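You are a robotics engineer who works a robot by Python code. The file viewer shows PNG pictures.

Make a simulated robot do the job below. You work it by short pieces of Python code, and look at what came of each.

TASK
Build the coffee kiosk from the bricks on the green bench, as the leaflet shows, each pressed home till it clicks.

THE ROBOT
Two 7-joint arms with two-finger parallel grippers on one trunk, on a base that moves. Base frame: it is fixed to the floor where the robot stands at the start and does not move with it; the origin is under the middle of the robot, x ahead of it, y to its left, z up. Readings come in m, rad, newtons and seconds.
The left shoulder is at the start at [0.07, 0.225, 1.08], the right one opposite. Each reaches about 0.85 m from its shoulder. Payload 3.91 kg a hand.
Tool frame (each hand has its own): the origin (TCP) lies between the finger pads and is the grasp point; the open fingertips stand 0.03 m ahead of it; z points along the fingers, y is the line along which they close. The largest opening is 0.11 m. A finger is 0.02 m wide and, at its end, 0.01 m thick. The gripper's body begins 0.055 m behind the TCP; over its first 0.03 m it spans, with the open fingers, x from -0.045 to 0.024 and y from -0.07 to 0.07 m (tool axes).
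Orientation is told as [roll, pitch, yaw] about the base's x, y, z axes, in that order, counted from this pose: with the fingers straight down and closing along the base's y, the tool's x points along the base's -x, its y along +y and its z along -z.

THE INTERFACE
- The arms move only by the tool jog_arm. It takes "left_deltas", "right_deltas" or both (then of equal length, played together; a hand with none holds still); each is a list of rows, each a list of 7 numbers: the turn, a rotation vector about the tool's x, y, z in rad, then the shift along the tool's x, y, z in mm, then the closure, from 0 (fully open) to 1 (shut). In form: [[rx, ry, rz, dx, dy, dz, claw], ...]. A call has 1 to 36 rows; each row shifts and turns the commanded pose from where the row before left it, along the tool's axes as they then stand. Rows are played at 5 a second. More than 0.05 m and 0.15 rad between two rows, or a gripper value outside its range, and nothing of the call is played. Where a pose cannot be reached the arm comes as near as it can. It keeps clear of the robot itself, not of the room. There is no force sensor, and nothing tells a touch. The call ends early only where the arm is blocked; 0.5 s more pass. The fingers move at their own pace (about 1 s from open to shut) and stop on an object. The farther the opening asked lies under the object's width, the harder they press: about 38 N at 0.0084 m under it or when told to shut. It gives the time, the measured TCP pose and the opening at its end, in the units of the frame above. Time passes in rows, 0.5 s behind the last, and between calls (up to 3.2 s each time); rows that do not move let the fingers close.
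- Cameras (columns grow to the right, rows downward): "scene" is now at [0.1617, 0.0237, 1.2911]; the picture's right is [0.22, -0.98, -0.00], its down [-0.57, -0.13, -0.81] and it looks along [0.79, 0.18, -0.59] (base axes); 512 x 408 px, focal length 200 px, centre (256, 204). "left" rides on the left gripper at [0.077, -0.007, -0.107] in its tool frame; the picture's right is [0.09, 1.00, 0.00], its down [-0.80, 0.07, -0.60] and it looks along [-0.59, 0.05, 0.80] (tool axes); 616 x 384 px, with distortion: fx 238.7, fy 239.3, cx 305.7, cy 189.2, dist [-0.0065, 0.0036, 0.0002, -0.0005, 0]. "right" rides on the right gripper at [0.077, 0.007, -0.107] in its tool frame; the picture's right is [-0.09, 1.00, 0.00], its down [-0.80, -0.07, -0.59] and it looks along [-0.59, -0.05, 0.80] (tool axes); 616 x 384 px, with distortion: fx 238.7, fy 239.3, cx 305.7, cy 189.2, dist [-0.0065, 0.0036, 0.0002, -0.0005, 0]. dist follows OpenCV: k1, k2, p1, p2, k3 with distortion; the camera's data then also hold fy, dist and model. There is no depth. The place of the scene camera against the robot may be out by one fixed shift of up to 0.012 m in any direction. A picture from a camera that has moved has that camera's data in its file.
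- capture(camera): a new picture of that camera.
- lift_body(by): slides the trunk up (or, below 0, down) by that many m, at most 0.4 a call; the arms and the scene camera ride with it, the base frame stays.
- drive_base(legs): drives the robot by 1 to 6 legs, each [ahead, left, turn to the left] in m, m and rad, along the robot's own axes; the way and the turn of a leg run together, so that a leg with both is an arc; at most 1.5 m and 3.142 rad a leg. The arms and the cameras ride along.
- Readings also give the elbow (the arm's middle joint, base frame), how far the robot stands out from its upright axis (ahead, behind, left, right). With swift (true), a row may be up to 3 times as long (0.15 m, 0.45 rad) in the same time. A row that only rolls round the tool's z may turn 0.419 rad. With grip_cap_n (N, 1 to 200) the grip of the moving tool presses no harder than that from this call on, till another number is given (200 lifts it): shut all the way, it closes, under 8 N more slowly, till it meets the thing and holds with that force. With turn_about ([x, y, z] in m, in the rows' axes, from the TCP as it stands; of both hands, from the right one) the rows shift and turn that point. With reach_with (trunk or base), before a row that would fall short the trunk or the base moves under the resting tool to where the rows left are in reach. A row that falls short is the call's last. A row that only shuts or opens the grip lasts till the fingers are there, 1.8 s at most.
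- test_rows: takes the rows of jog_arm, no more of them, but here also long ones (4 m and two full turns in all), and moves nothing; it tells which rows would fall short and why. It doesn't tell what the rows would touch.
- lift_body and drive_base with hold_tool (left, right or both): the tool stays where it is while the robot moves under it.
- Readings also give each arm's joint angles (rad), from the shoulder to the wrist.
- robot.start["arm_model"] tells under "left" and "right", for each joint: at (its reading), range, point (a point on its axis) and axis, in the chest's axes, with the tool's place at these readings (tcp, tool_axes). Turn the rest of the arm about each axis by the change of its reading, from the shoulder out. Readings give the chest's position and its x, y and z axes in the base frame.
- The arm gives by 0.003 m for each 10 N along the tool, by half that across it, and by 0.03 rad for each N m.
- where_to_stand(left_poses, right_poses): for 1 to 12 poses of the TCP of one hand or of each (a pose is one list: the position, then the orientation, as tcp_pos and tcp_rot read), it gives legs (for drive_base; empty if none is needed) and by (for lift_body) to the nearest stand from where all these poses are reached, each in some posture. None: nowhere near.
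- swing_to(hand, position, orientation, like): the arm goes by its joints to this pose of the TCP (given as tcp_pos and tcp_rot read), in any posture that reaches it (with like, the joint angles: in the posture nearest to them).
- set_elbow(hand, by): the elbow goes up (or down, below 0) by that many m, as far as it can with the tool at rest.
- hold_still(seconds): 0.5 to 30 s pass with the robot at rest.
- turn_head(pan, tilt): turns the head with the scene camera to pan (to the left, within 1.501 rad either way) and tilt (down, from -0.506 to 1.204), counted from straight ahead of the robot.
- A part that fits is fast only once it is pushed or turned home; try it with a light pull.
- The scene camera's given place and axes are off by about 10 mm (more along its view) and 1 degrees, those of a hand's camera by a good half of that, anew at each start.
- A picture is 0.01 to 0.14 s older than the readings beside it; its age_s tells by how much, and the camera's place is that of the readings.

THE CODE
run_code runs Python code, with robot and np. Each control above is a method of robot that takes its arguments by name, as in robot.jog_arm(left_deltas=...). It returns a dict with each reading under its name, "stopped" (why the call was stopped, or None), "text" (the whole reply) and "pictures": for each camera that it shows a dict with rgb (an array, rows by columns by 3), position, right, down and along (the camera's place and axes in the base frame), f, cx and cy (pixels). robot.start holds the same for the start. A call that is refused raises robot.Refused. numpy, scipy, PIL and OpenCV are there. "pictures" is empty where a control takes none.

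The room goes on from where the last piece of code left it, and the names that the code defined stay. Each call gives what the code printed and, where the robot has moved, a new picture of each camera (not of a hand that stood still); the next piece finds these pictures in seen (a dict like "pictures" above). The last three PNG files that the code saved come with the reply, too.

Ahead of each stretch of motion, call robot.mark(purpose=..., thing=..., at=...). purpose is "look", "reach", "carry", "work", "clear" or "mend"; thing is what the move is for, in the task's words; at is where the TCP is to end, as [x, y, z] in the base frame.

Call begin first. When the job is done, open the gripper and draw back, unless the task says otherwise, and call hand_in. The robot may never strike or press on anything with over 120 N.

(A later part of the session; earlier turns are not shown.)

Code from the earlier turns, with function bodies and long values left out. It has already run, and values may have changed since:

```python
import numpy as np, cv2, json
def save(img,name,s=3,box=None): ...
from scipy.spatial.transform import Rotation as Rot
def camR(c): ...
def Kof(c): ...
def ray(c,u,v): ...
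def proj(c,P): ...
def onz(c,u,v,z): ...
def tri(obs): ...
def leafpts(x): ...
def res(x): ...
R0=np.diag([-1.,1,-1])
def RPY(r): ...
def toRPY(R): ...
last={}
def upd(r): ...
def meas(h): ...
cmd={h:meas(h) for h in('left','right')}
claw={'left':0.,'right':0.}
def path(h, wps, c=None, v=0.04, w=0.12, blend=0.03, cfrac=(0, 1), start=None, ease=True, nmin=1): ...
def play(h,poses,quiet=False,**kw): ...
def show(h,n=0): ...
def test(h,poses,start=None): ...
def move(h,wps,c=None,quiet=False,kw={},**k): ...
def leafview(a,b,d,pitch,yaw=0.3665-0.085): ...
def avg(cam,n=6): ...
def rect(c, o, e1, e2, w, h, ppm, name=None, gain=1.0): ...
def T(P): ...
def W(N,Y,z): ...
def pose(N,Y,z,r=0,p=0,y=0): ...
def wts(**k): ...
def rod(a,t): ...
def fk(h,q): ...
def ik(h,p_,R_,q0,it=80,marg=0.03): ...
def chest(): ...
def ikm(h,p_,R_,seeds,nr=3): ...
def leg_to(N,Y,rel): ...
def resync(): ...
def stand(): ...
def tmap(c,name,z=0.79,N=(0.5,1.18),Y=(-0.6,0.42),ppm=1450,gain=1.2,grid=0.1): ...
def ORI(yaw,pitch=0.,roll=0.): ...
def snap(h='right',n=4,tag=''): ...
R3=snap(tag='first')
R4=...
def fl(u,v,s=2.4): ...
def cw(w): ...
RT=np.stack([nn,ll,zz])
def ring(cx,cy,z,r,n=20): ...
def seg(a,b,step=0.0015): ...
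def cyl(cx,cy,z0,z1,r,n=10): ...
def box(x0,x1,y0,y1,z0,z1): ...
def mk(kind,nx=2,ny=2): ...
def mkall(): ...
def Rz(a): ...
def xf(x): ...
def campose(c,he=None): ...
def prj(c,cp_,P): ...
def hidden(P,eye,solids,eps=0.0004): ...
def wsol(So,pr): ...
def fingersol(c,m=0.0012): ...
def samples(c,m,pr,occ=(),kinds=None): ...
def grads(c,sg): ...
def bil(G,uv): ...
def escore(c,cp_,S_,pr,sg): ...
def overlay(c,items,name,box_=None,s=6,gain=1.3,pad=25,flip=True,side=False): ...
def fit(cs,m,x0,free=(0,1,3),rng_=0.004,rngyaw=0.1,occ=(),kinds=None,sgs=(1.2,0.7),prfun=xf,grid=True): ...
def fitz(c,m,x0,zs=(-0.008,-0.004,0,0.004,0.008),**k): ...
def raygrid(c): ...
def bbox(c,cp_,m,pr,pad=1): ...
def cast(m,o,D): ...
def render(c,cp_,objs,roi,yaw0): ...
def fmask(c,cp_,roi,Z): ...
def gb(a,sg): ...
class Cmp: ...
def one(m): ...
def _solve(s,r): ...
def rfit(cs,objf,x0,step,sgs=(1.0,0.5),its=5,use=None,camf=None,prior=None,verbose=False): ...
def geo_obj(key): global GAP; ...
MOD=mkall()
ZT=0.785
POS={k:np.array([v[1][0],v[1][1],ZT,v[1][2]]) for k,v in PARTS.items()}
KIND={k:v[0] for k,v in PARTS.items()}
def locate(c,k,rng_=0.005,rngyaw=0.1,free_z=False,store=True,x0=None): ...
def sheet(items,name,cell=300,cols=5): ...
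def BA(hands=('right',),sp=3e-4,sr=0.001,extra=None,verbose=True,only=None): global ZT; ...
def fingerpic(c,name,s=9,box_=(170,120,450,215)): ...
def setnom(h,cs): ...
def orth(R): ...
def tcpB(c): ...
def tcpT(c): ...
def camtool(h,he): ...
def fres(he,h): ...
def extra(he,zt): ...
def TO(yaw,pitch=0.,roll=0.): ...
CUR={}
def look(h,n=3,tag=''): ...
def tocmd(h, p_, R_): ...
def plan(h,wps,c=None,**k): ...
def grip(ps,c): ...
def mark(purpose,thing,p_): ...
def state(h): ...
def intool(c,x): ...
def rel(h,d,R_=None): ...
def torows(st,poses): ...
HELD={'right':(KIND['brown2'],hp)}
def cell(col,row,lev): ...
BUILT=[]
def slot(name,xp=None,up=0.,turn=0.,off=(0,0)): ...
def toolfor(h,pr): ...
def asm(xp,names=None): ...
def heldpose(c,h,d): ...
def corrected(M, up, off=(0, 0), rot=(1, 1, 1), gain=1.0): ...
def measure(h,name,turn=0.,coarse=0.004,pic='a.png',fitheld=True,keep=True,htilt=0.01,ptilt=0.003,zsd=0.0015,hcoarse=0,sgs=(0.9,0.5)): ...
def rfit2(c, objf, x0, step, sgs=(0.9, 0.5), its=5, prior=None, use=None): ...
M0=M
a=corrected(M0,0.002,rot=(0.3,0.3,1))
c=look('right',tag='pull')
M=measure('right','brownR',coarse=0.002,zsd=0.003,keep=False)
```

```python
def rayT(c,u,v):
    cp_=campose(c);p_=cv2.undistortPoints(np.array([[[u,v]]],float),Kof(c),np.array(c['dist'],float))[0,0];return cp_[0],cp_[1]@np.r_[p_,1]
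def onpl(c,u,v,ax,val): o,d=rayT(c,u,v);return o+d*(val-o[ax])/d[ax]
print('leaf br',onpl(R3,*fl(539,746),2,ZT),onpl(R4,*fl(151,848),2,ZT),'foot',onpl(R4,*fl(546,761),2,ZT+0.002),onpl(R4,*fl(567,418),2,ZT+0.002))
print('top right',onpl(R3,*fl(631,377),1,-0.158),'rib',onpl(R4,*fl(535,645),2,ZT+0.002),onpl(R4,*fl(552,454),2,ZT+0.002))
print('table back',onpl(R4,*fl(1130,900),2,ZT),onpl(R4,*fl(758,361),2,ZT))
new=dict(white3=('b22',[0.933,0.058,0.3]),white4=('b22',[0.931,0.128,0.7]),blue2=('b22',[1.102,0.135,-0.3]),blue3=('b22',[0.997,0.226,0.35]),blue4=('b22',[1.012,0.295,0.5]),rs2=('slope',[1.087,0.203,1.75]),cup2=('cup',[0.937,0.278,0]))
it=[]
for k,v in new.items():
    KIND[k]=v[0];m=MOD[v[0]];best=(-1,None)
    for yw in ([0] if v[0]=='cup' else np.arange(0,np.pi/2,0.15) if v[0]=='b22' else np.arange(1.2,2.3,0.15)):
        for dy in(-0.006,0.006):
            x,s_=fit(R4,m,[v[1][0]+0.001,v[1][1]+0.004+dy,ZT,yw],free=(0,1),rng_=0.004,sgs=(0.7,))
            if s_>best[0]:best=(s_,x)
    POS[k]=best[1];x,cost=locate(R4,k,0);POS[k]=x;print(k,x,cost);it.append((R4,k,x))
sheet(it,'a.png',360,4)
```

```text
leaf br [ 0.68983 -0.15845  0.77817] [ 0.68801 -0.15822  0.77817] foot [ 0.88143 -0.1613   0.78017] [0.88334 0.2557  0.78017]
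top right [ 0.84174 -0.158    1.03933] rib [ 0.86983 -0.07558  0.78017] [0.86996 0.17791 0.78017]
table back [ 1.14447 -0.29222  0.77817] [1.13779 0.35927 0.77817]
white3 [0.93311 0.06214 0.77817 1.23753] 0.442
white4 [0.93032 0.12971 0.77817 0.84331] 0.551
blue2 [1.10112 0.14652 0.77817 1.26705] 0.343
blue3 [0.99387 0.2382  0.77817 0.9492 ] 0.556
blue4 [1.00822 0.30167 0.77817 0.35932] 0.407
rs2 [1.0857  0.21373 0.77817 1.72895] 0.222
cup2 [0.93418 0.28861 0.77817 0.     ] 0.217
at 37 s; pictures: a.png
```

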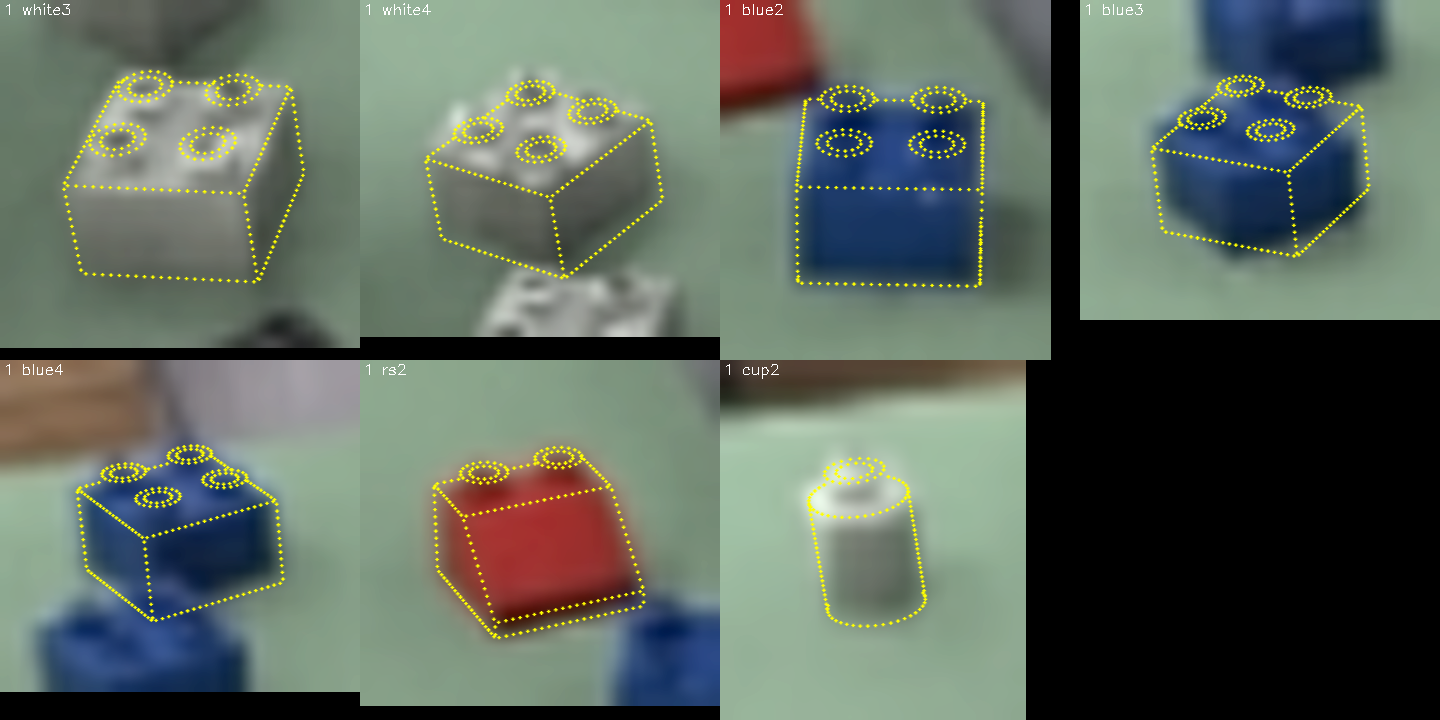

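```python
POS['white4'][3]=0.65;POS['blue3'][3]=0.5
def chestT(st=None):
    if st is None: p_,R_=chest();return RT@p_,RT@R_
    return np.array([st[0],st[1],st[3]])+Rz(st[2])@[0.005,0,0],Rz(st[2])
LB=np.array([0.689,0,ZT]);LU=np.array([0.153,0,0.262]);LH=np.linalg.norm(LU);LU=LU/LH;LNn=np.array([-LU[2],0,LU[0]])
def d_leaf(P):
    q=P-LB;a=np.clip(q@LU,0,LH+0.005);y=np.clip(P[:,1],-0.161,0.26);n=np.clip(q@LNn,-0.004,0.002)
    d=np.linalg.norm(P-(LB+a[:,None]*LU+n[:,None]*LNn+y[:,None]*[0,1,0]),axis=1)
    for yr in(-0.076,0.178):  # ribs, taken as reaching the top edge
        zc=np.clip(P[:,2],ZT,1.03);f=(zc-ZT)/0.262;nc=np.clip(P[:,0],0.689+0.153*f,0.872-0.03*f);d=np.minimum(d,np.linalg.norm(P-np.c_[nc,np.full(len(P),yr),zc],axis=1))
    return d
def d_wall(P): return np.minimum(1.148-P[:,0],np.hypot(np.maximum(0,1.118-P[:,0]),np.maximum(0,np.maximum(1.09-P[:,2],P[:,2]-1.16))))
HANDPTS=np.array([[x,y,z,0.004] for x in(-0.043,-0.01,0.022) for y in(-0.07,-0.035,0,0.035,0.07) for z in(-0.057,-0.085,-0.11)]+[[0.083,0,-0.115,0.034],[0.05,0,-0.135,0.02]])
def spheres(h,q,ch):
    tp,tR,pts,ax=fk(h,q);S_=[];lab=[]
    for a,b,r,n,l_ in[(pts[1],pts[3],0.06,6,'upper'),(pts[3],pts[4],0.046,10,'fore'),(pts[4],pts[5],0.054,3,'wrist'),(pts[5],pts[6]+tR[:,2]*0.02,0.046,4,'j7')]:
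        S_+=[np.r_[a+(b-a)*t,r] for t in np.linspace(0,1,n)];lab+=[l_]*n
    S_=np.r_[S_,np.c_[HANDPTS[:,:3]@tR.T+tp,HANDPTS[:,3]]];lab+=['body']*(len(HANDPTS)-2)+['cam']*2
    return S_[:,:3]@ch[1].T+ch[0],S_[:,3],lab
def clear(h,q,ch):
    P,r,lab=spheres(h,q,ch);a=d_leaf(P)-r;b=d_wall(P)-r
    return round(a.min(),3),lab[a.argmin()],round(b.min(),3),lab[b.argmin()]
def ikT(h,p_,R_,ch,q0,**k): return ik(h,ch[1].T@(np.array(p_)-ch[0]),ch[1].T@R_,q0,**k)
ch=chestT()
g=np.r_[POS['brown1'][:2],ZT+0.037];print(POS['brown1'])
for h,yw in(('right',1.467),('left',1.467-np.pi)):
    q=last[h+'_joint angles']
    for p_,y_ in((g+[0,0,0.06],yw),(g,yw),(slot('brownL')[0]+[0,0,0.06],yw+0.13),(slot('brownL')[0]+[0,0,0.036],yw+0.13)):
        q,e=ikT(h,p_,TO(y_),ch,q,it=150);print(h,p_,q.round(2),round(e,4),clear(h,q,ch))
tp,tR=tcpT(c)
ps=plan('right',[(tp+[0,0,0.05],tR),(g+[0,0,0.06],TO(1.467)),(g,TO(1.467))]);r=test('right',ps)
```

```text
[0.61375 0.01167 0.77817 1.46846]
right [0.61375 0.01167 0.87517] [ 1.63 -0.29 -1.93  0.98 -1.28  0.26  2.17] 0.0 (np.float64(0.073), 'body', np.float64(0.369), 'upper')
right [0.61375 0.01167 0.81517] [ 1.51 -0.33 -2.02  0.88 -1.19  0.23  2.14] 0.0002 (np.float64(0.042), 'body', np.float64(0.378), 'upper')
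right [ 0.6352  -0.21911  0.84557] [ 1.63  0.39 -1.96  2.06 -1.22 -0.12  2.38] 0.0001 (np.float64(0.046), 'body', np.float64(0.229), 'upper')
right [ 0.6352  -0.21911  0.82157] [ 1.58  0.38 -2.    2.01 -1.18 -0.16  2.35] 0.0 (np.float64(0.034), 'body', np.float64(0.229), 'upper')
left [0.61375 0.01167 0.87517] [ 2.09  0.24 -2.53  1.75 -0.69  0.37  0.55] 0.0 (np.float64(0.075), 'body', np.float64(0.441), 'body')
left [0.61375 0.01167 0.81517] [ 1.92  0.23 -2.54  1.66 -0.67  0.27  0.51] 0.0 (np.float64(0.044), 'body', np.float64(0.457), 'wrist')
left [ 0.6352  -0.21911  0.84557] [ 1.89 -0.12 -2.16  1.83 -0.89  0.16  1.16] 0.0 (np.float64(0.054), 'body', np.float64(0.429), 'body')
left [ 0.6352  -0.21911  0.82157] [ 1.84 -0.14 -2.2   1.79 -0.86  0.12  1.15] 0.0 (np.float64(0.045), 'body', np.float64(0.435), 'wrist')
every row is in reach
at 37 s; pictures: scene
```

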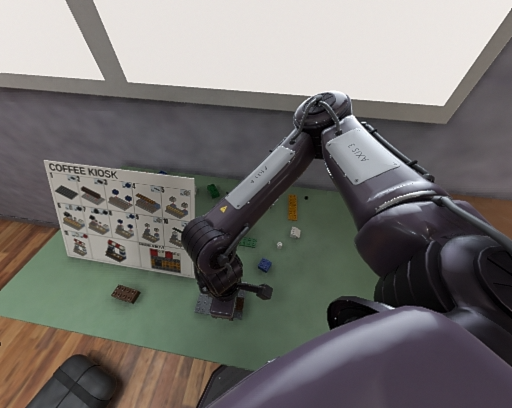

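```python
def release(h,M0,w,name,up=-0.0005):
    a=corrected(M0,up,rot=(0.3,0.3,1));r=play(h,[(*a,claw[h]),(*a,claw[h])],quiet=True)
    r=play(h,[(*a,cw(w))],quiet=True);print('released',name,'w',last[h+'_gripper_width'],'t',last['time'])
    if name not in BUILT: BUILT.append(name)
    look(h,tag='rel '+name);HELD.pop(h,None)
mark('clear','brown 2x4 brick',tp+[0,0,0.04])
release('right',M0,0.05,'brownR')
tp,tR=tcpT(CUR['right'])
ps=plan('right',[(tp+[0,0,0.055],tR),(g+[0,0,0.062],TO(1.468)),(g+[0,0,0.04],TO(1.468))],blend=0.025);r=test('right',ps)
if 'every row' in r['text'] and last['right_gripper_width']>0.04:
    mark('reach','second brown 2x4 brick',g);r=play('right',ps);c=look('right',tag='pre brown1');state('right')
    x,cost=locate(c,'brown1',0.005,0.05,free_z=True);print(x,cost);overlay(c,[(MOD['b24'],xf(x))],'a.png',side=True)
```

```text
released brownR w 0.0504 t 38.3
every row is in reach
right t=41.6 rows 11 pos [0.5714 0.2293 0.8555] rot [-0.007 -0.003  1.839] err mm [-0.9 -2.4 -1.1] mrad [ 3. -8.  2.] w 0.0504
  tool(T) [0.61551 0.01148 0.85423] [-0.0056 -0.0024  1.4723] cam-read mm [-0.9  2.  -1.3] cmd-tool mm [ 1.8 -0.3  2.4] mrad [ 0.  7. -2.] w 0.0504
[0.61588 0.01204 0.77939 1.46669] 0.4
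at 42 s; pictures: scene, right, a.png
```

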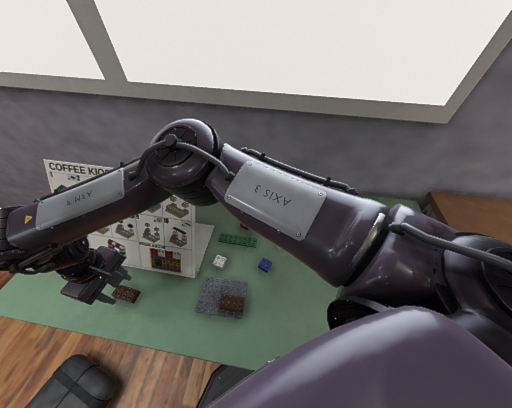

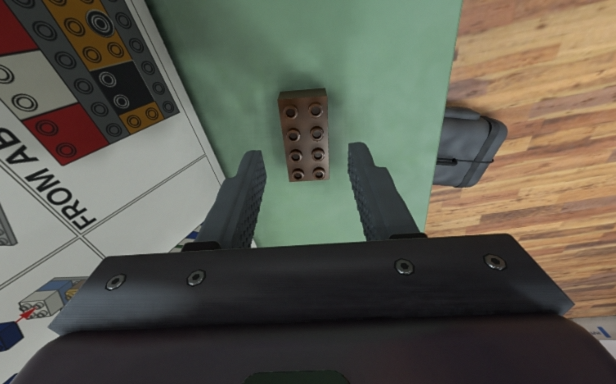

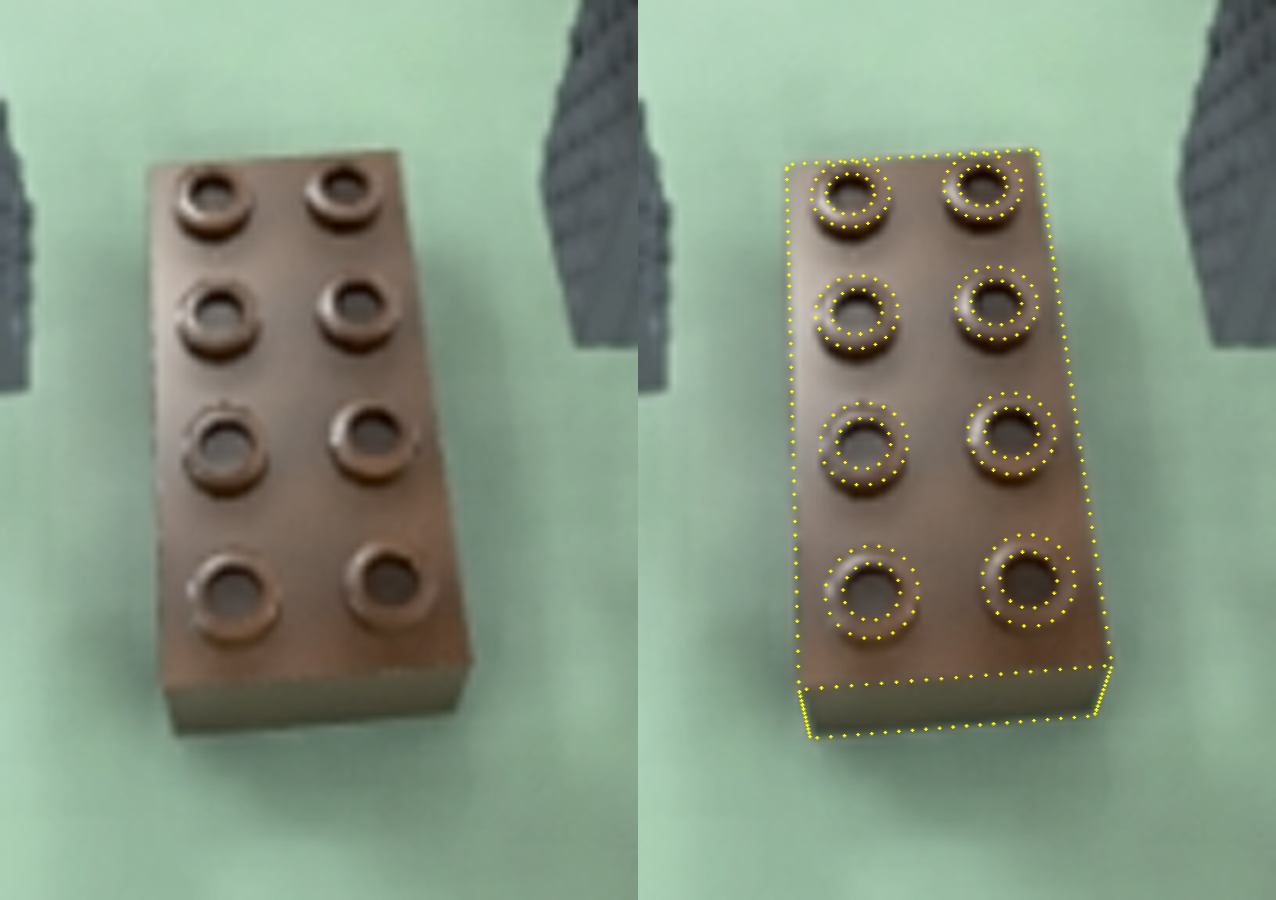

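```python
def toolyaw(c): return toRPY(tcpT(c)[1])[2]
def descend(h,k,x,tip=0.007,dyaw=0.,pitch=0.,off=(0,0),v=0.016,yaw=None):
    # fingertips end `tip` above the part's underside; off in the part's gripping axes (forward, left)
    yw=(x[3]+dyaw) if yaw is None else yaw;Rg=TO(yw,pitch);tipc=np.array(x[:3])+Rz(yw)@[off[0],off[1],tip+0.01*abs(np.sin(pitch))];g=tipc-Rg[:,2]*0.03
    tp,tR=tcpT(CUR[h]);wp=[(g,Rg)];dz=tp[2]-g[2]
    if dz>0.03 and np.linalg.norm((tp-g)[:2])>0.003: wp=[(g+[0,0,min(0.024,dz*0.7)],Rg)]+wp
    r=play(h,plan(h,wp,v=v,blend=0.008),quiet=True);c=look(h,tag='down '+k)
    x1,cost=locate(c,k,0.002,0.0,free_z=True,x0=x,store=False);hp=intool(c,x1);tp,tR=tcpT(c);tipw=tp+tR[:,2]*0.03
    print(k,'down: part from fingertips fwd,left,up mm',(Rz(yw).T@(x1[:3]-tipw)*1000).round(1),'yaw err',round(((x1[3]+dyaw-toolyaw(c)+np.pi)%(2*np.pi))-np.pi,3),'cost',cost,'cmd-tool',(RT@(c['cmd'][0]-tcpB(c)[0])*1000).round(1))
    return x1,r
def close(h,k,x,pic='a.png',cap=20):
    r=play(h,[(*cmd[h],1.0)],quiet=True,grip_cap_n=cap);c=look(h,tag='closed '+k)
    x1,cost=locate(c,k,0.002,0.0,free_z=True,x0=x,store=False);hp=intool(c,x1);HELD[h]=(KIND[k],hp)
    print(k,'closed: w',c['w'],'t',last['time'],'in tool mm',(hp[0]*1000).round(1),'rot',Rot.from_matrix(hp[1]@R0).as_rotvec().round(3),'cost',cost)
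    if pic: overlay(c,[(MOD[KIND[k]],xf(x1))],pic,side=True)
    return x1
x1,r=descend('right','brown1',x)
hp=intool(CUR['right'],x1)
if abs(hp[0][1])<0.003 and abs(hp[0][2]-0.037)<0.002: x1=close('right','brown1',x1)
```

```text
brown1 down: part from fingertips fwd,left,up mm [ 0.9 -0.3 -7. ] yaw err 0.002 cost 0.491 cmd-tool [2.9 0.2 2.5]
brown1 closed: w 0.0308 t 44.6 in tool mm [-0.7 -0.1 37.5] rot [ 0.003  0.002 -0.004] cost 0.496
at 45 s; pictures: scene, right, a.png
```

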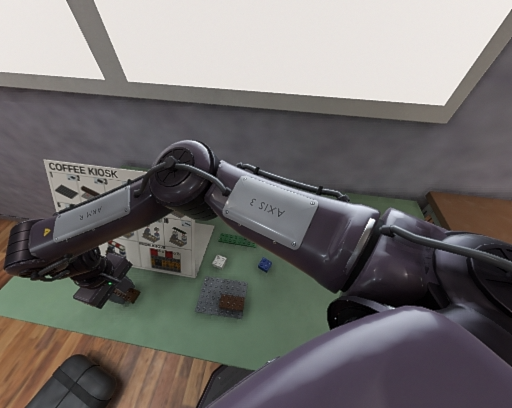

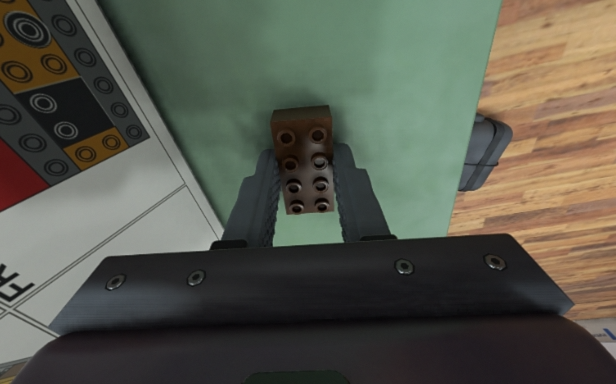

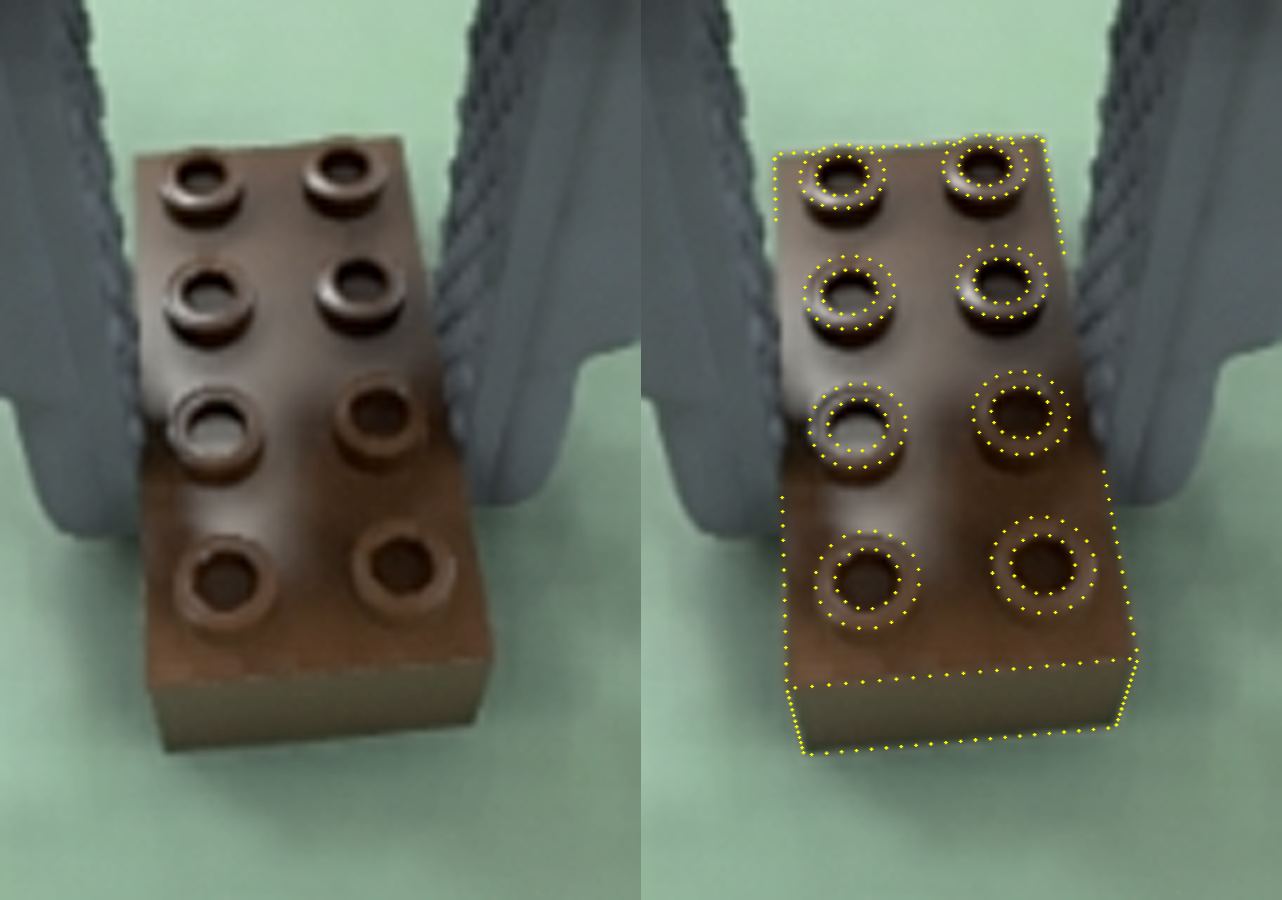

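```python
def go(h,wps,purpose=None,thing=None,tag='',c=None,kw={},**k):
    ps=plan(h,wps,c,**k);rows=torows(cmd[h],ps);t=robot.test_rows(**{h+'_deltas':rows[:36]})['text']
    if 'every row' not in t: print('NOT MOVED:',t);raise RuntimeError('reach')
    if purpose: mark(purpose,thing,wps[-1][0])
    r=play(h,ps,quiet=True,**kw);cc=look(h,tag=tag);print(tag,'rows',len(ps),'t',last['time'],'q',np.round(last[h+'_joint angles'],2),'clear',*clear(h,last[h+'_joint angles'],chestT()));state(h)
    if r['stopped']: raise RuntimeError('stopped')
    return cc
tp,tR=tcpT(CUR['right']);tg=toolfor('right',slot('brownL',up=0.017,off=(0,0.008)))
c=go('right',[(tp+[0,0,0.038],tR),(tg[0]+[0,0.02,0.018],tg[1]),tg],'carry','second brown 2x4 brick','hover brownL',blend=0.02,kw=dict(grip_cap_n=200))
M=measure('right','brownL')
```

```text
hover brownL rows 9 t 47.5 q [ 1.66  0.35 -2.    2.04 -1.18 -0.1   2.4 ] clear 0.046 body 0.235 upper
  tool(T) [ 0.63169 -0.21144  0.84119] [ 0.0019 -0.0013  1.5906] cam-read mm [-0.9  1.6 -0.8] cmd-tool mm [ 4.9 -1.2  0.7] mrad [-1.  5.  3.] w 0.0304
brownL err mm [-4.21  9.07 17.81] mrad [ 3. -2. -3.] cost 0.428 | plate [ 0.653  -0.2513  0.7797  0.0266 -0.0009  0.0001] | held [-0.6 -0.1 37.3] d [ 0.1  0.  -0.1  0.9  0.  -2.4]
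at 48 s; pictures: scene, right, a.png
```

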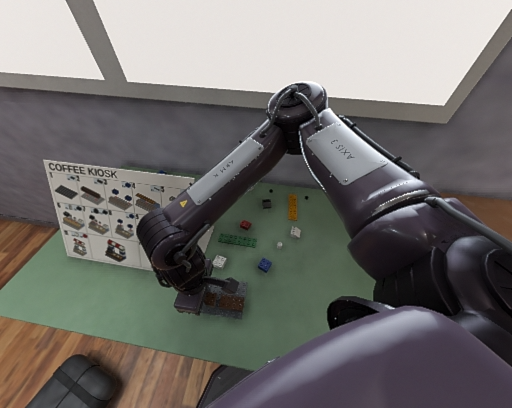

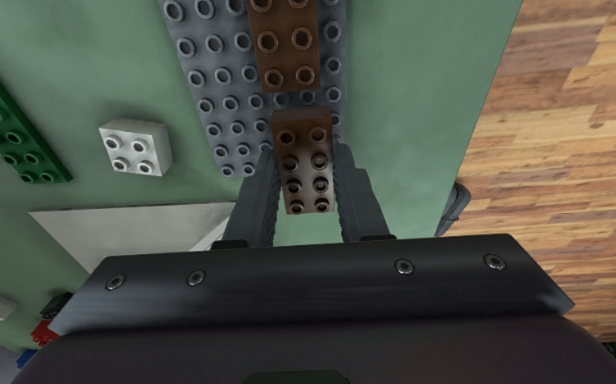

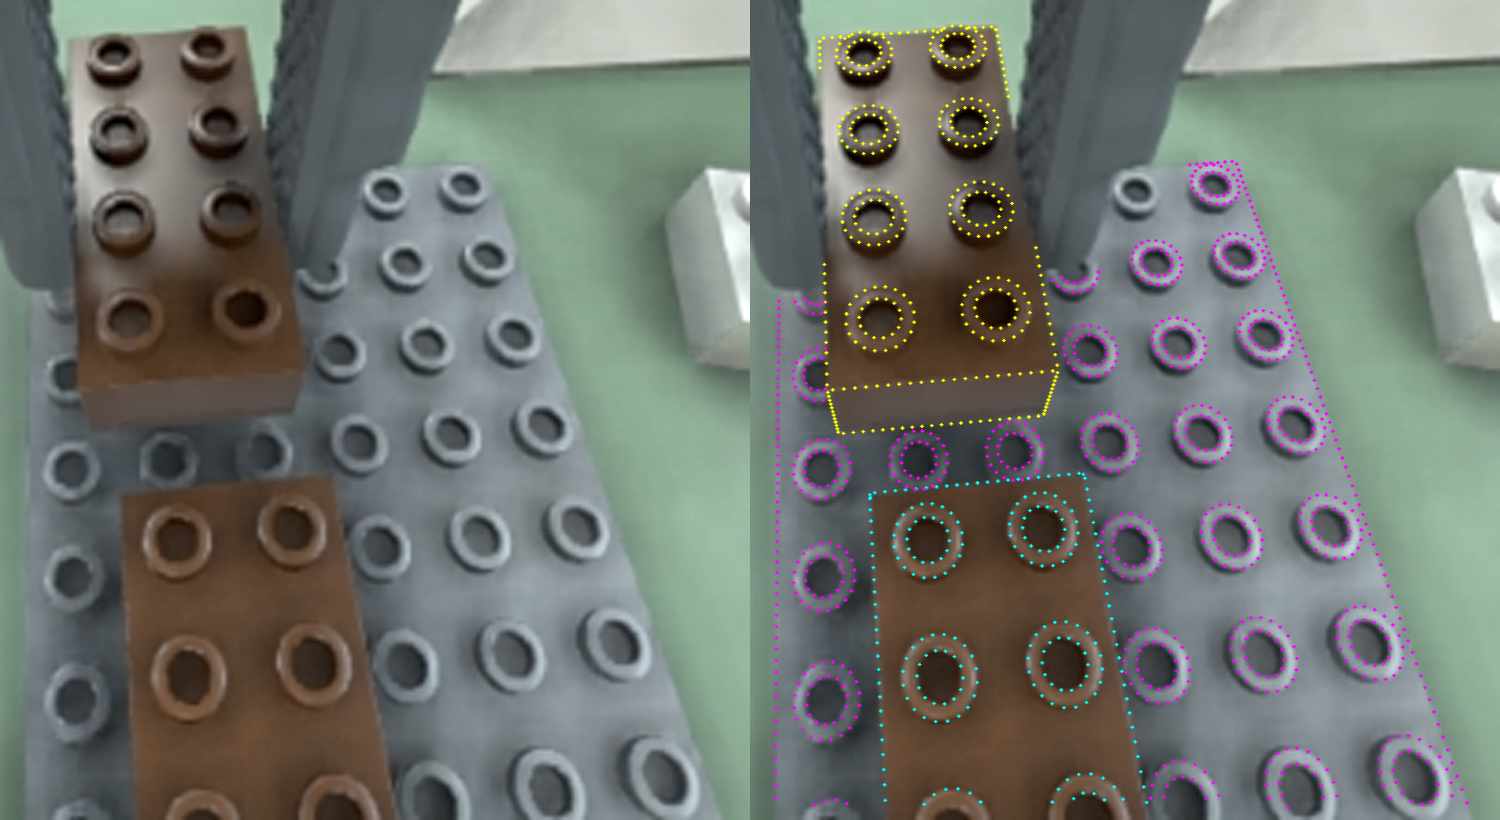

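```python
def near(h,name,M,up=0.0072,off=(0,0),turn=0.,v=0.005,**k):
    a=corrected(M,up,off=off,rot=(0.5,0.5,1));r=move(h,[a],v=v,quiet=True);look(h,tag='near '+name);return measure(h,name,turn=turn,coarse=0.002,**k)
def press(h,name,M0,depth=0.008,turn=0.,thing=None,off=(0,0),**k):
    if thing: mark('work',thing,toolfor(h,slot(name,turn=turn))[0])
    a=corrected(M0,-depth,off=off,rot=(0.3,0.3,1));b=corrected(M0,0.0042,off=off,rot=(0.3,0.3,1))
    cur=(RT@(cmd[h][0]-a[0]))[2]
    ps=(path(h,[b],v=0.003,ease=False,nmin=2) if cur>depth+0.005 else []);ps+=path(h,[a],v=0.003,ease=False,start=ps[-1][:2] if ps else None)
    r=play(h,ps,quiet=True);look(h,tag='press '+name);M=measure(h,name,turn=turn,coarse=0.002,**k);print('  pressing with about %.0f N'%((M['e'][2]+depth)/0.0003));return M
def pull(h,name,M0,up=0.0025,turn=0.,**k):
    z0=last[h+'_tcp_pos'][2];z1=tcpT(CUR[h])[0][2]
    a=corrected(M0,up,rot=(0.3,0.3,1));r=move(h,[a],v=0.006,quiet=True);look(h,tag='pull '+name)
    M=measure(h,name,turn=turn,coarse=0.002,zsd=0.003,keep=False,**k);print('  hand rose mm',round((last[h+'_tcp_pos'][2]-z0)*1000,1),round((tcpT(CUR[h])[0][2]-z1)*1000,1));return M
M0=near('right','brownL',M,off=(0,0.0004))
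if np.linalg.norm(M0['e'][:2])<0.0012 and abs(M0['er'][2])<0.015:
    M=press('right','brownL',M0,thing='second brown 2x4 brick',pic='b.png')
```

```text
brownL err mm [0.97 0.57 7.45] mrad [ 4.  0. -2.] cost 0.411 | plate [ 0.6536 -0.2524  0.7793  0.027  -0.0016  0.0012] | held [-0.4 -0.1 37.1] d [ 0.2 -0.  -0.3 -1.1 -0.2 -1.1]
brownL err mm [-0.   -0.2   0.26] mrad [6. 1. 1.] cost 0.424 | plate [ 0.6526 -0.2536  0.7786  0.0253 -0.0013  0.0007] | held [-0.2 -0.1 36.8] d [ 0.2  0.  -0.3  0.6 -0.4  0.8]
  pressing with about 28 N
at 51 s; pictures: scene, right, a.png, b.png
```

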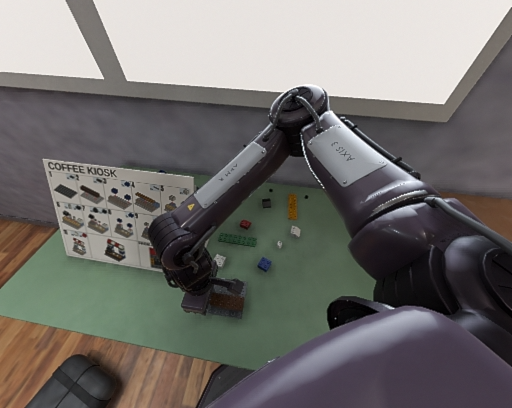

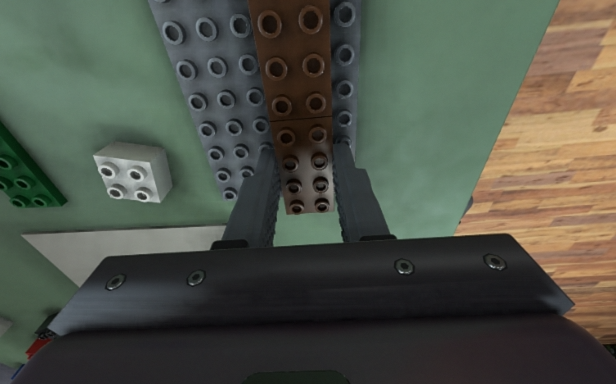

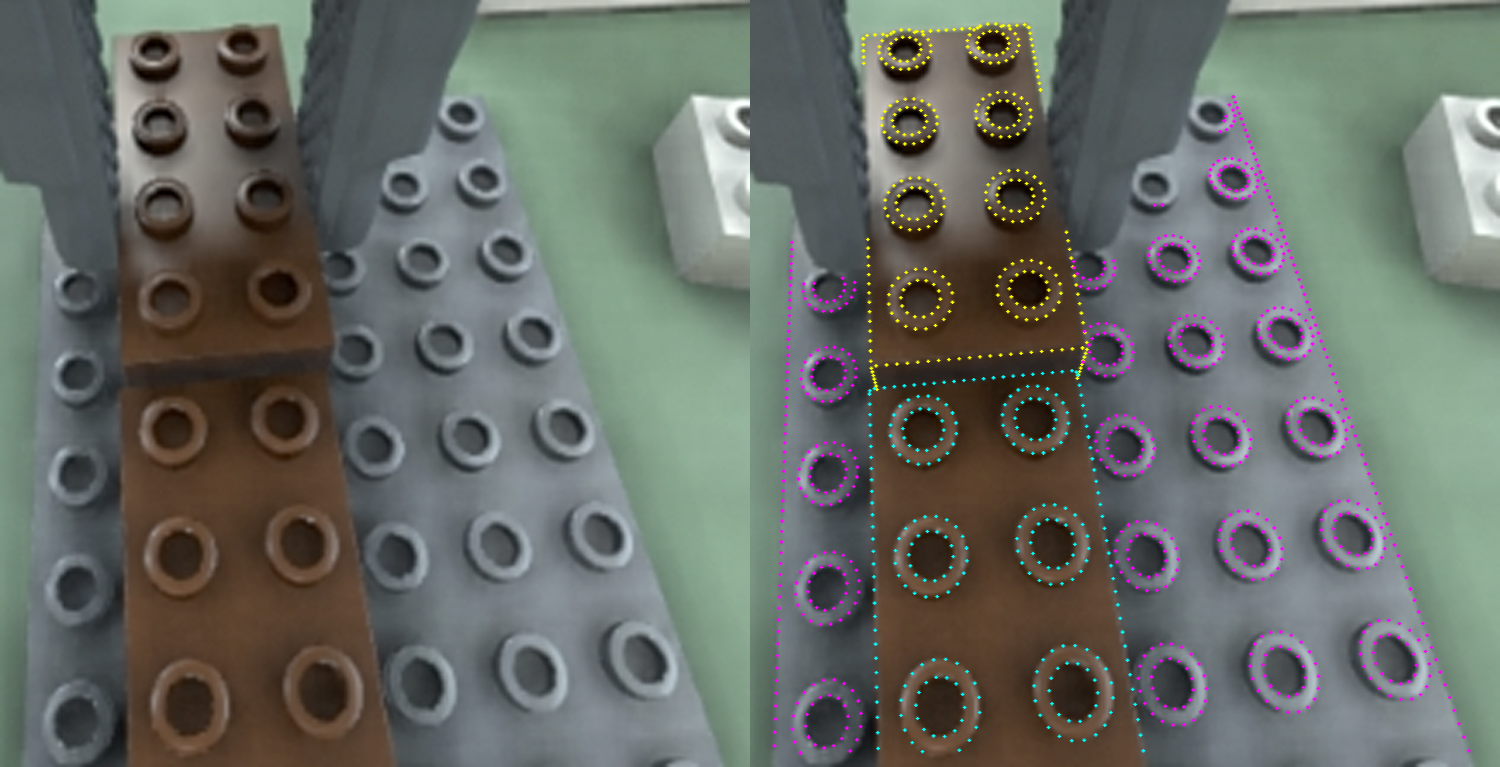

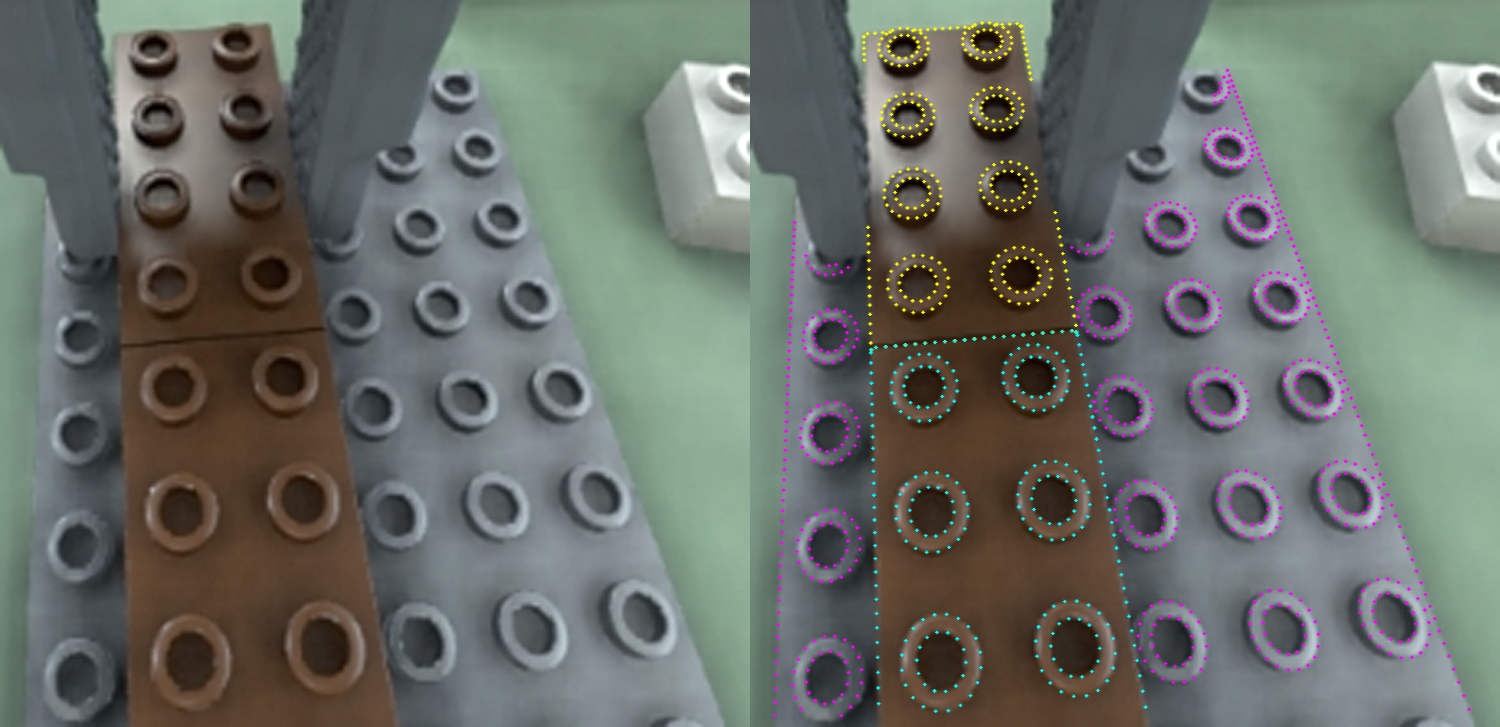

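```python
M=pull('right','brownL',M0)
```

```text
brownL err mm [-0.02 -0.23  0.3 ] mrad [4. 1. 0.] cost 0.422 | plate [ 0.6546 -0.2534  0.7809  0.0232 -0.0021  0.0004] | held [-0.1 -0.1 36.7] d [ 0.   0.  -0.   0.4 -0.4  1.2]
  hand rose mm 2.8 2.2
at 52 s; pictures: scene, a.png
```

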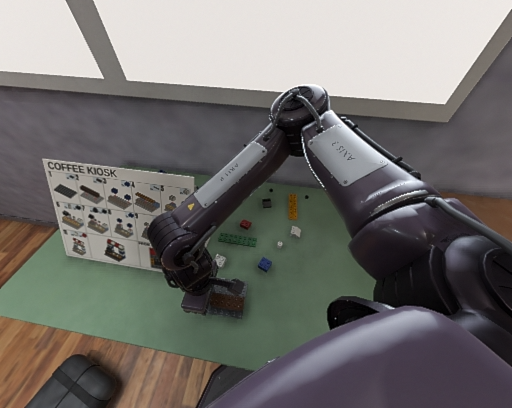

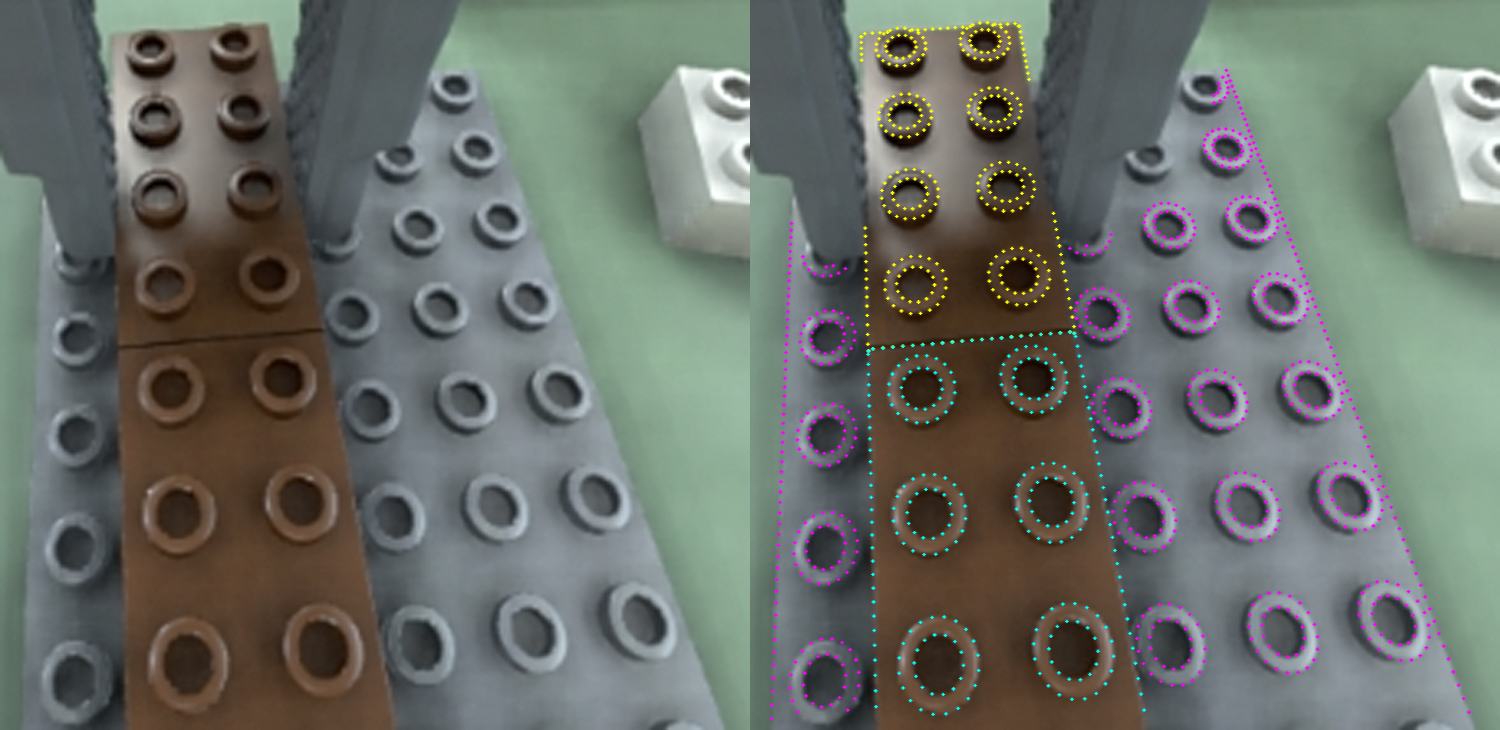

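```python
def release(h,M0,w,name,up=-0.0003,off=(0,0),thing=None):
    a=corrected(M0,up,off=off,rot=(0.3,0.3,1))
    if thing: mark('clear',thing,tcpT(CUR[h])[0]+[0,0,0.04])
    if off!=(0,0): r=move(h,[corrected(M0,0.002,off=off,rot=(0.3,0.3,1)),a],v=0.008,blend=0.002,quiet=True)
    else: r=play(h,[(*a,claw[h])],quiet=True)
    r=play(h,[(*a,cw(w))],quiet=True);print('released',name,'w',last[h+'_gripper_width'],'t',last['time'])
    if name not in BUILT: BUILT.append(name)
    look(h,tag='rel '+name);HELD.pop(h,None)
    if last[h+'_gripper_width']<w-0.003: raise RuntimeError('not open')
mark('carry','grey plate',tcpT(CUR['right'])[0]+[0,-0.016,-0.002])
release('right',M0,0.05,'brownL',off=(0,-0.016));POS['base'][1]-=0.016
def fitasm(c,pic=None,coarse=0.004):
    xp=np.r_[POS['base'],0,0];ob=asm(xp);cp_=campose(c);Ss=[]
    for i,(mm,pr,g) in enumerate(ob):
        S_=samples(c,mm,pr,[s_ for j,(m2,p2,_) in enumerate(ob) if j!=i for s_ in wsol(m2['So'][:1],p2)]);Ss.append((S_[0]@pr[1].T+pr[0],S_[1]@pr[1].T))
    S_=(np.concatenate([a for a,b in Ss]),np.concatenate([b for a,b in Ss]));g=np.arange(-coarse,coarse+1e-9,0.001)
    _,a,b=max([(escore(c,cp_,S_,(np.array([a,b,0]),np.eye(3)),1.0).mean(),a,b) for a in g for b in g]);xp[0]+=a;xp[1]+=b
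    x,cost,_=rfit2(c,lambda x,c:asm(x),xp,[3e-4,3e-4,8e-4,0.008,0.012,0.012],prior=(xp,np.array([0.01,0.01,0.002,0.1,0.003,0.003])/5))
    print('assembly',x.round(4),cost)
    if pic:
        ob=asm(x);overlay(c,[(mm,pr,[s_ for j,(m2,p2,_) in enumerate(ob) if j!=i for s_ in wsol(m2['So'][:1],p2)]) for i,(mm,pr,g) in enumerate(ob)],pic,side=True,pad=8)
    return x
POS['base']=fitasm(CUR['right'])[:4]
tp,tR=tcpT(CUR['right']);x=POS['blue1'].copy();x[3]+=np.pi;g=np.r_[x[:2],ZT+0.037]
c=go('right',[(tp+[0,0,0.05],tR),(g+[-0.01,0.01,0.058],TO(x[3]-0.08)),(g+[0,0,0.04],TO(x[3]))],'reach','blue 2x2 brick','pre blue1',blend=0.02,w=0.135)
x,cost=locate(c,'blue1',0.005,0.05,free_z=True);x[3]+=np.pi;print(x,cost);overlay(c,[(MOD['b22'],xf(x))],'a.png',side=True);
```

```text
released brownL w 0.0507 t 54.3
assembly [ 0.6546 -0.2693  0.7798  0.0295  0.0004  0.0002] 0.465
pre blue1 rows 12 t 57.9 q [ 1.84  1.08 -2.21  2.28 -1.18 -0.16  0.74] clear 0.113 body 0.216 upper
  tool(T) [ 0.75913 -0.35685  0.85654] [0.002  0.0006 2.741 ] cam-read mm [-1.  -0.3  0. ] cmd-tool mm [ 4.7 -0.2 -0.7] mrad [-1.  2.  4.] w 0.0507
[ 0.76085 -0.35657  0.7798   2.74561] 0.302
at 58 s; pictures: scene, right, a.png
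```

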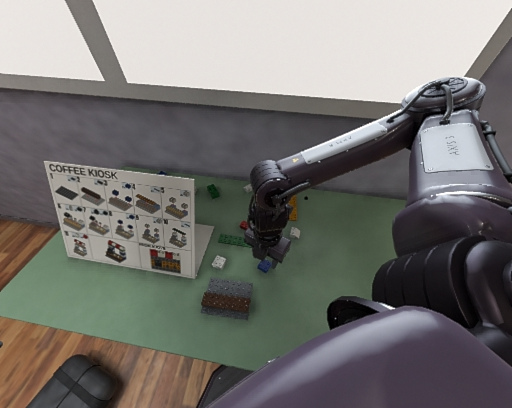

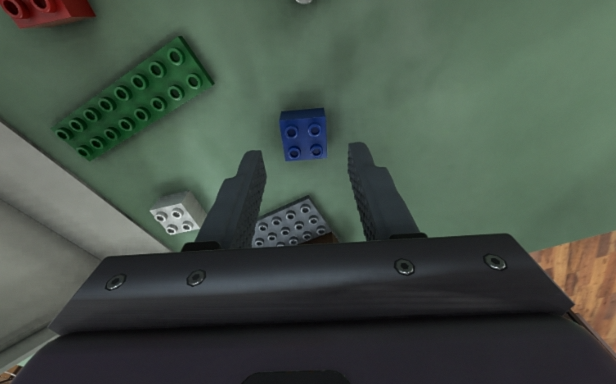

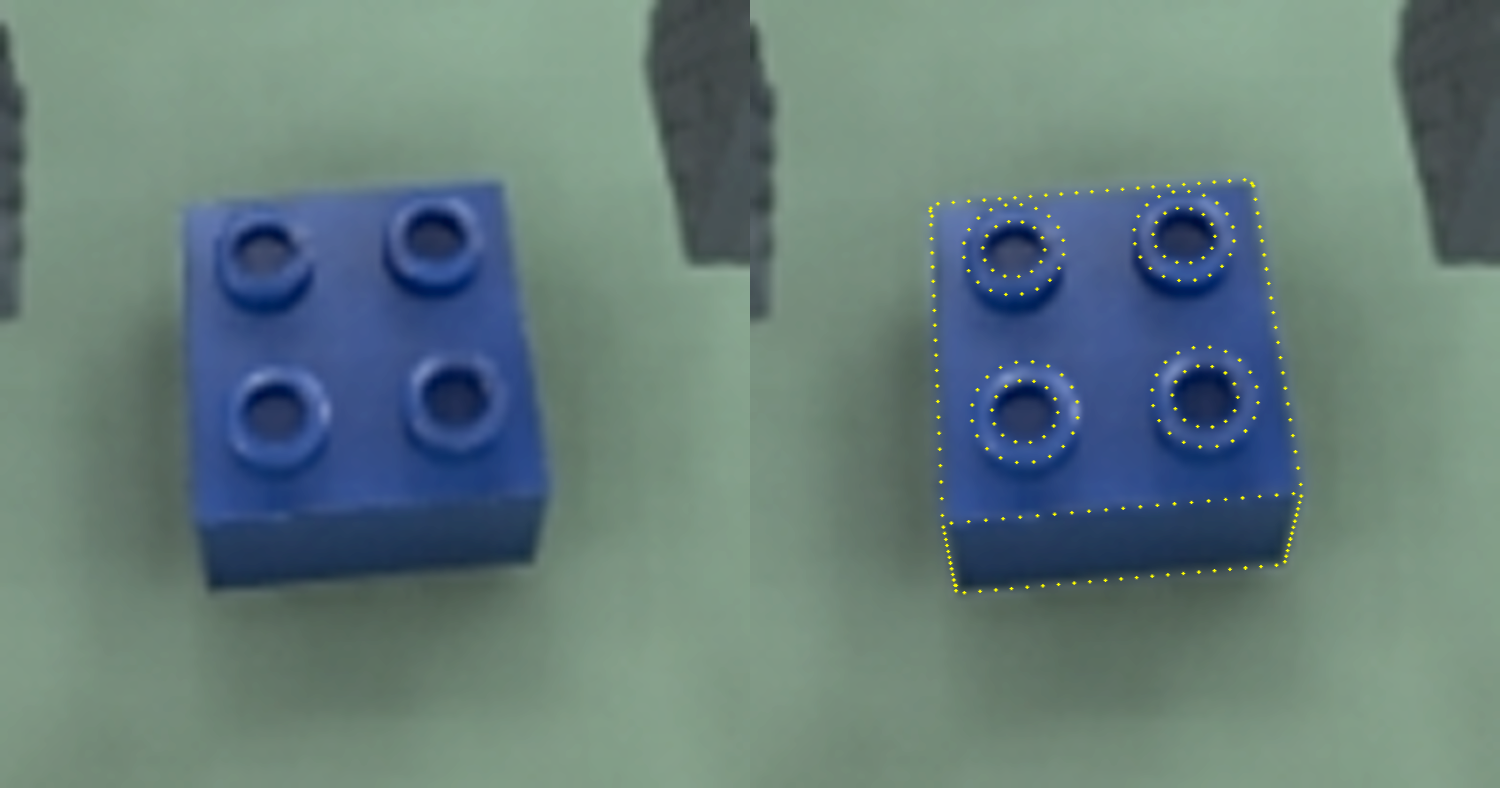

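```python
def pick(h,k,x,tip=0.007,pic=None,tol=0.003,**kw):
    x1,r=descend(h,k,x,tip=tip,**kw);c=CUR[h];tp,tR=tcpT(c);d=x1[:3]-(tp+tR[:,2]*0.03);lat=d@tR[:,1];want=tip+0.01*abs(np.sin(kw.get('pitch',0)))
    if r['stopped'] or abs(lat)>tol or abs(-d[2]-want)>0.002: raise RuntimeError('check before closing')
    x1=close(h,k,x1,pic=pic)
    return x1
x1=pick('right','blue1',x)
tp,tR=tcpT(CUR['right']);tg=toolfor('right',slot('blueR1',up=0.016,turn=np.pi))
c=go('right',[(tp+[0,0,0.035],tR),(tg[0]+[0.008,-0.005,0.016],tg[1]),tg],'carry','blue 2x2 brick','hover blueR1',blend=0.015,v=0.03,kw=dict(grip_cap_n=200))
M=measure('right','blueR1',turn=np.pi)
```

```text
blue1 down: part from fingertips fwd,left,up mm [ 0.6  0.1 -8. ] yaw err -0.002 cost 0.363 cmd-tool [ 5.2 -0.2 -0.7]
blue1 closed: w 0.0307 t 60.8 in tool mm [-0.9 -0.  38. ] rot [ 0.003 -0.004 -0.   ] cost 0.385
hover blueR1 rows 7 t 63.1 q [ 1.7   0.78 -2.1   2.29 -1.18 -0.22  0.61] clear 0.09 body 0.201 upper
  tool(T) [ 0.68928 -0.31626  0.83847] [ 0.0021  0.0014 -3.1131] cam-read mm [-0.9 -1.4 -1.1] cmd-tool mm [4.2 1.5 1.3] mrad [3. 2. 2.] w 0.0303
blueR1 err mm [ 1.21  0.73 15.77] mrad [1. 5. 0.] cost 0.406 | plate [ 0.6542 -0.2701  0.7789  0.0296 -0.0002  0.0005] | held [-0.5 -0.  37.4] d [ 0.4  0.  -0.6 -0.9  0.3 -3.1]
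at 63 s; pictures: scene, right, a.png
```

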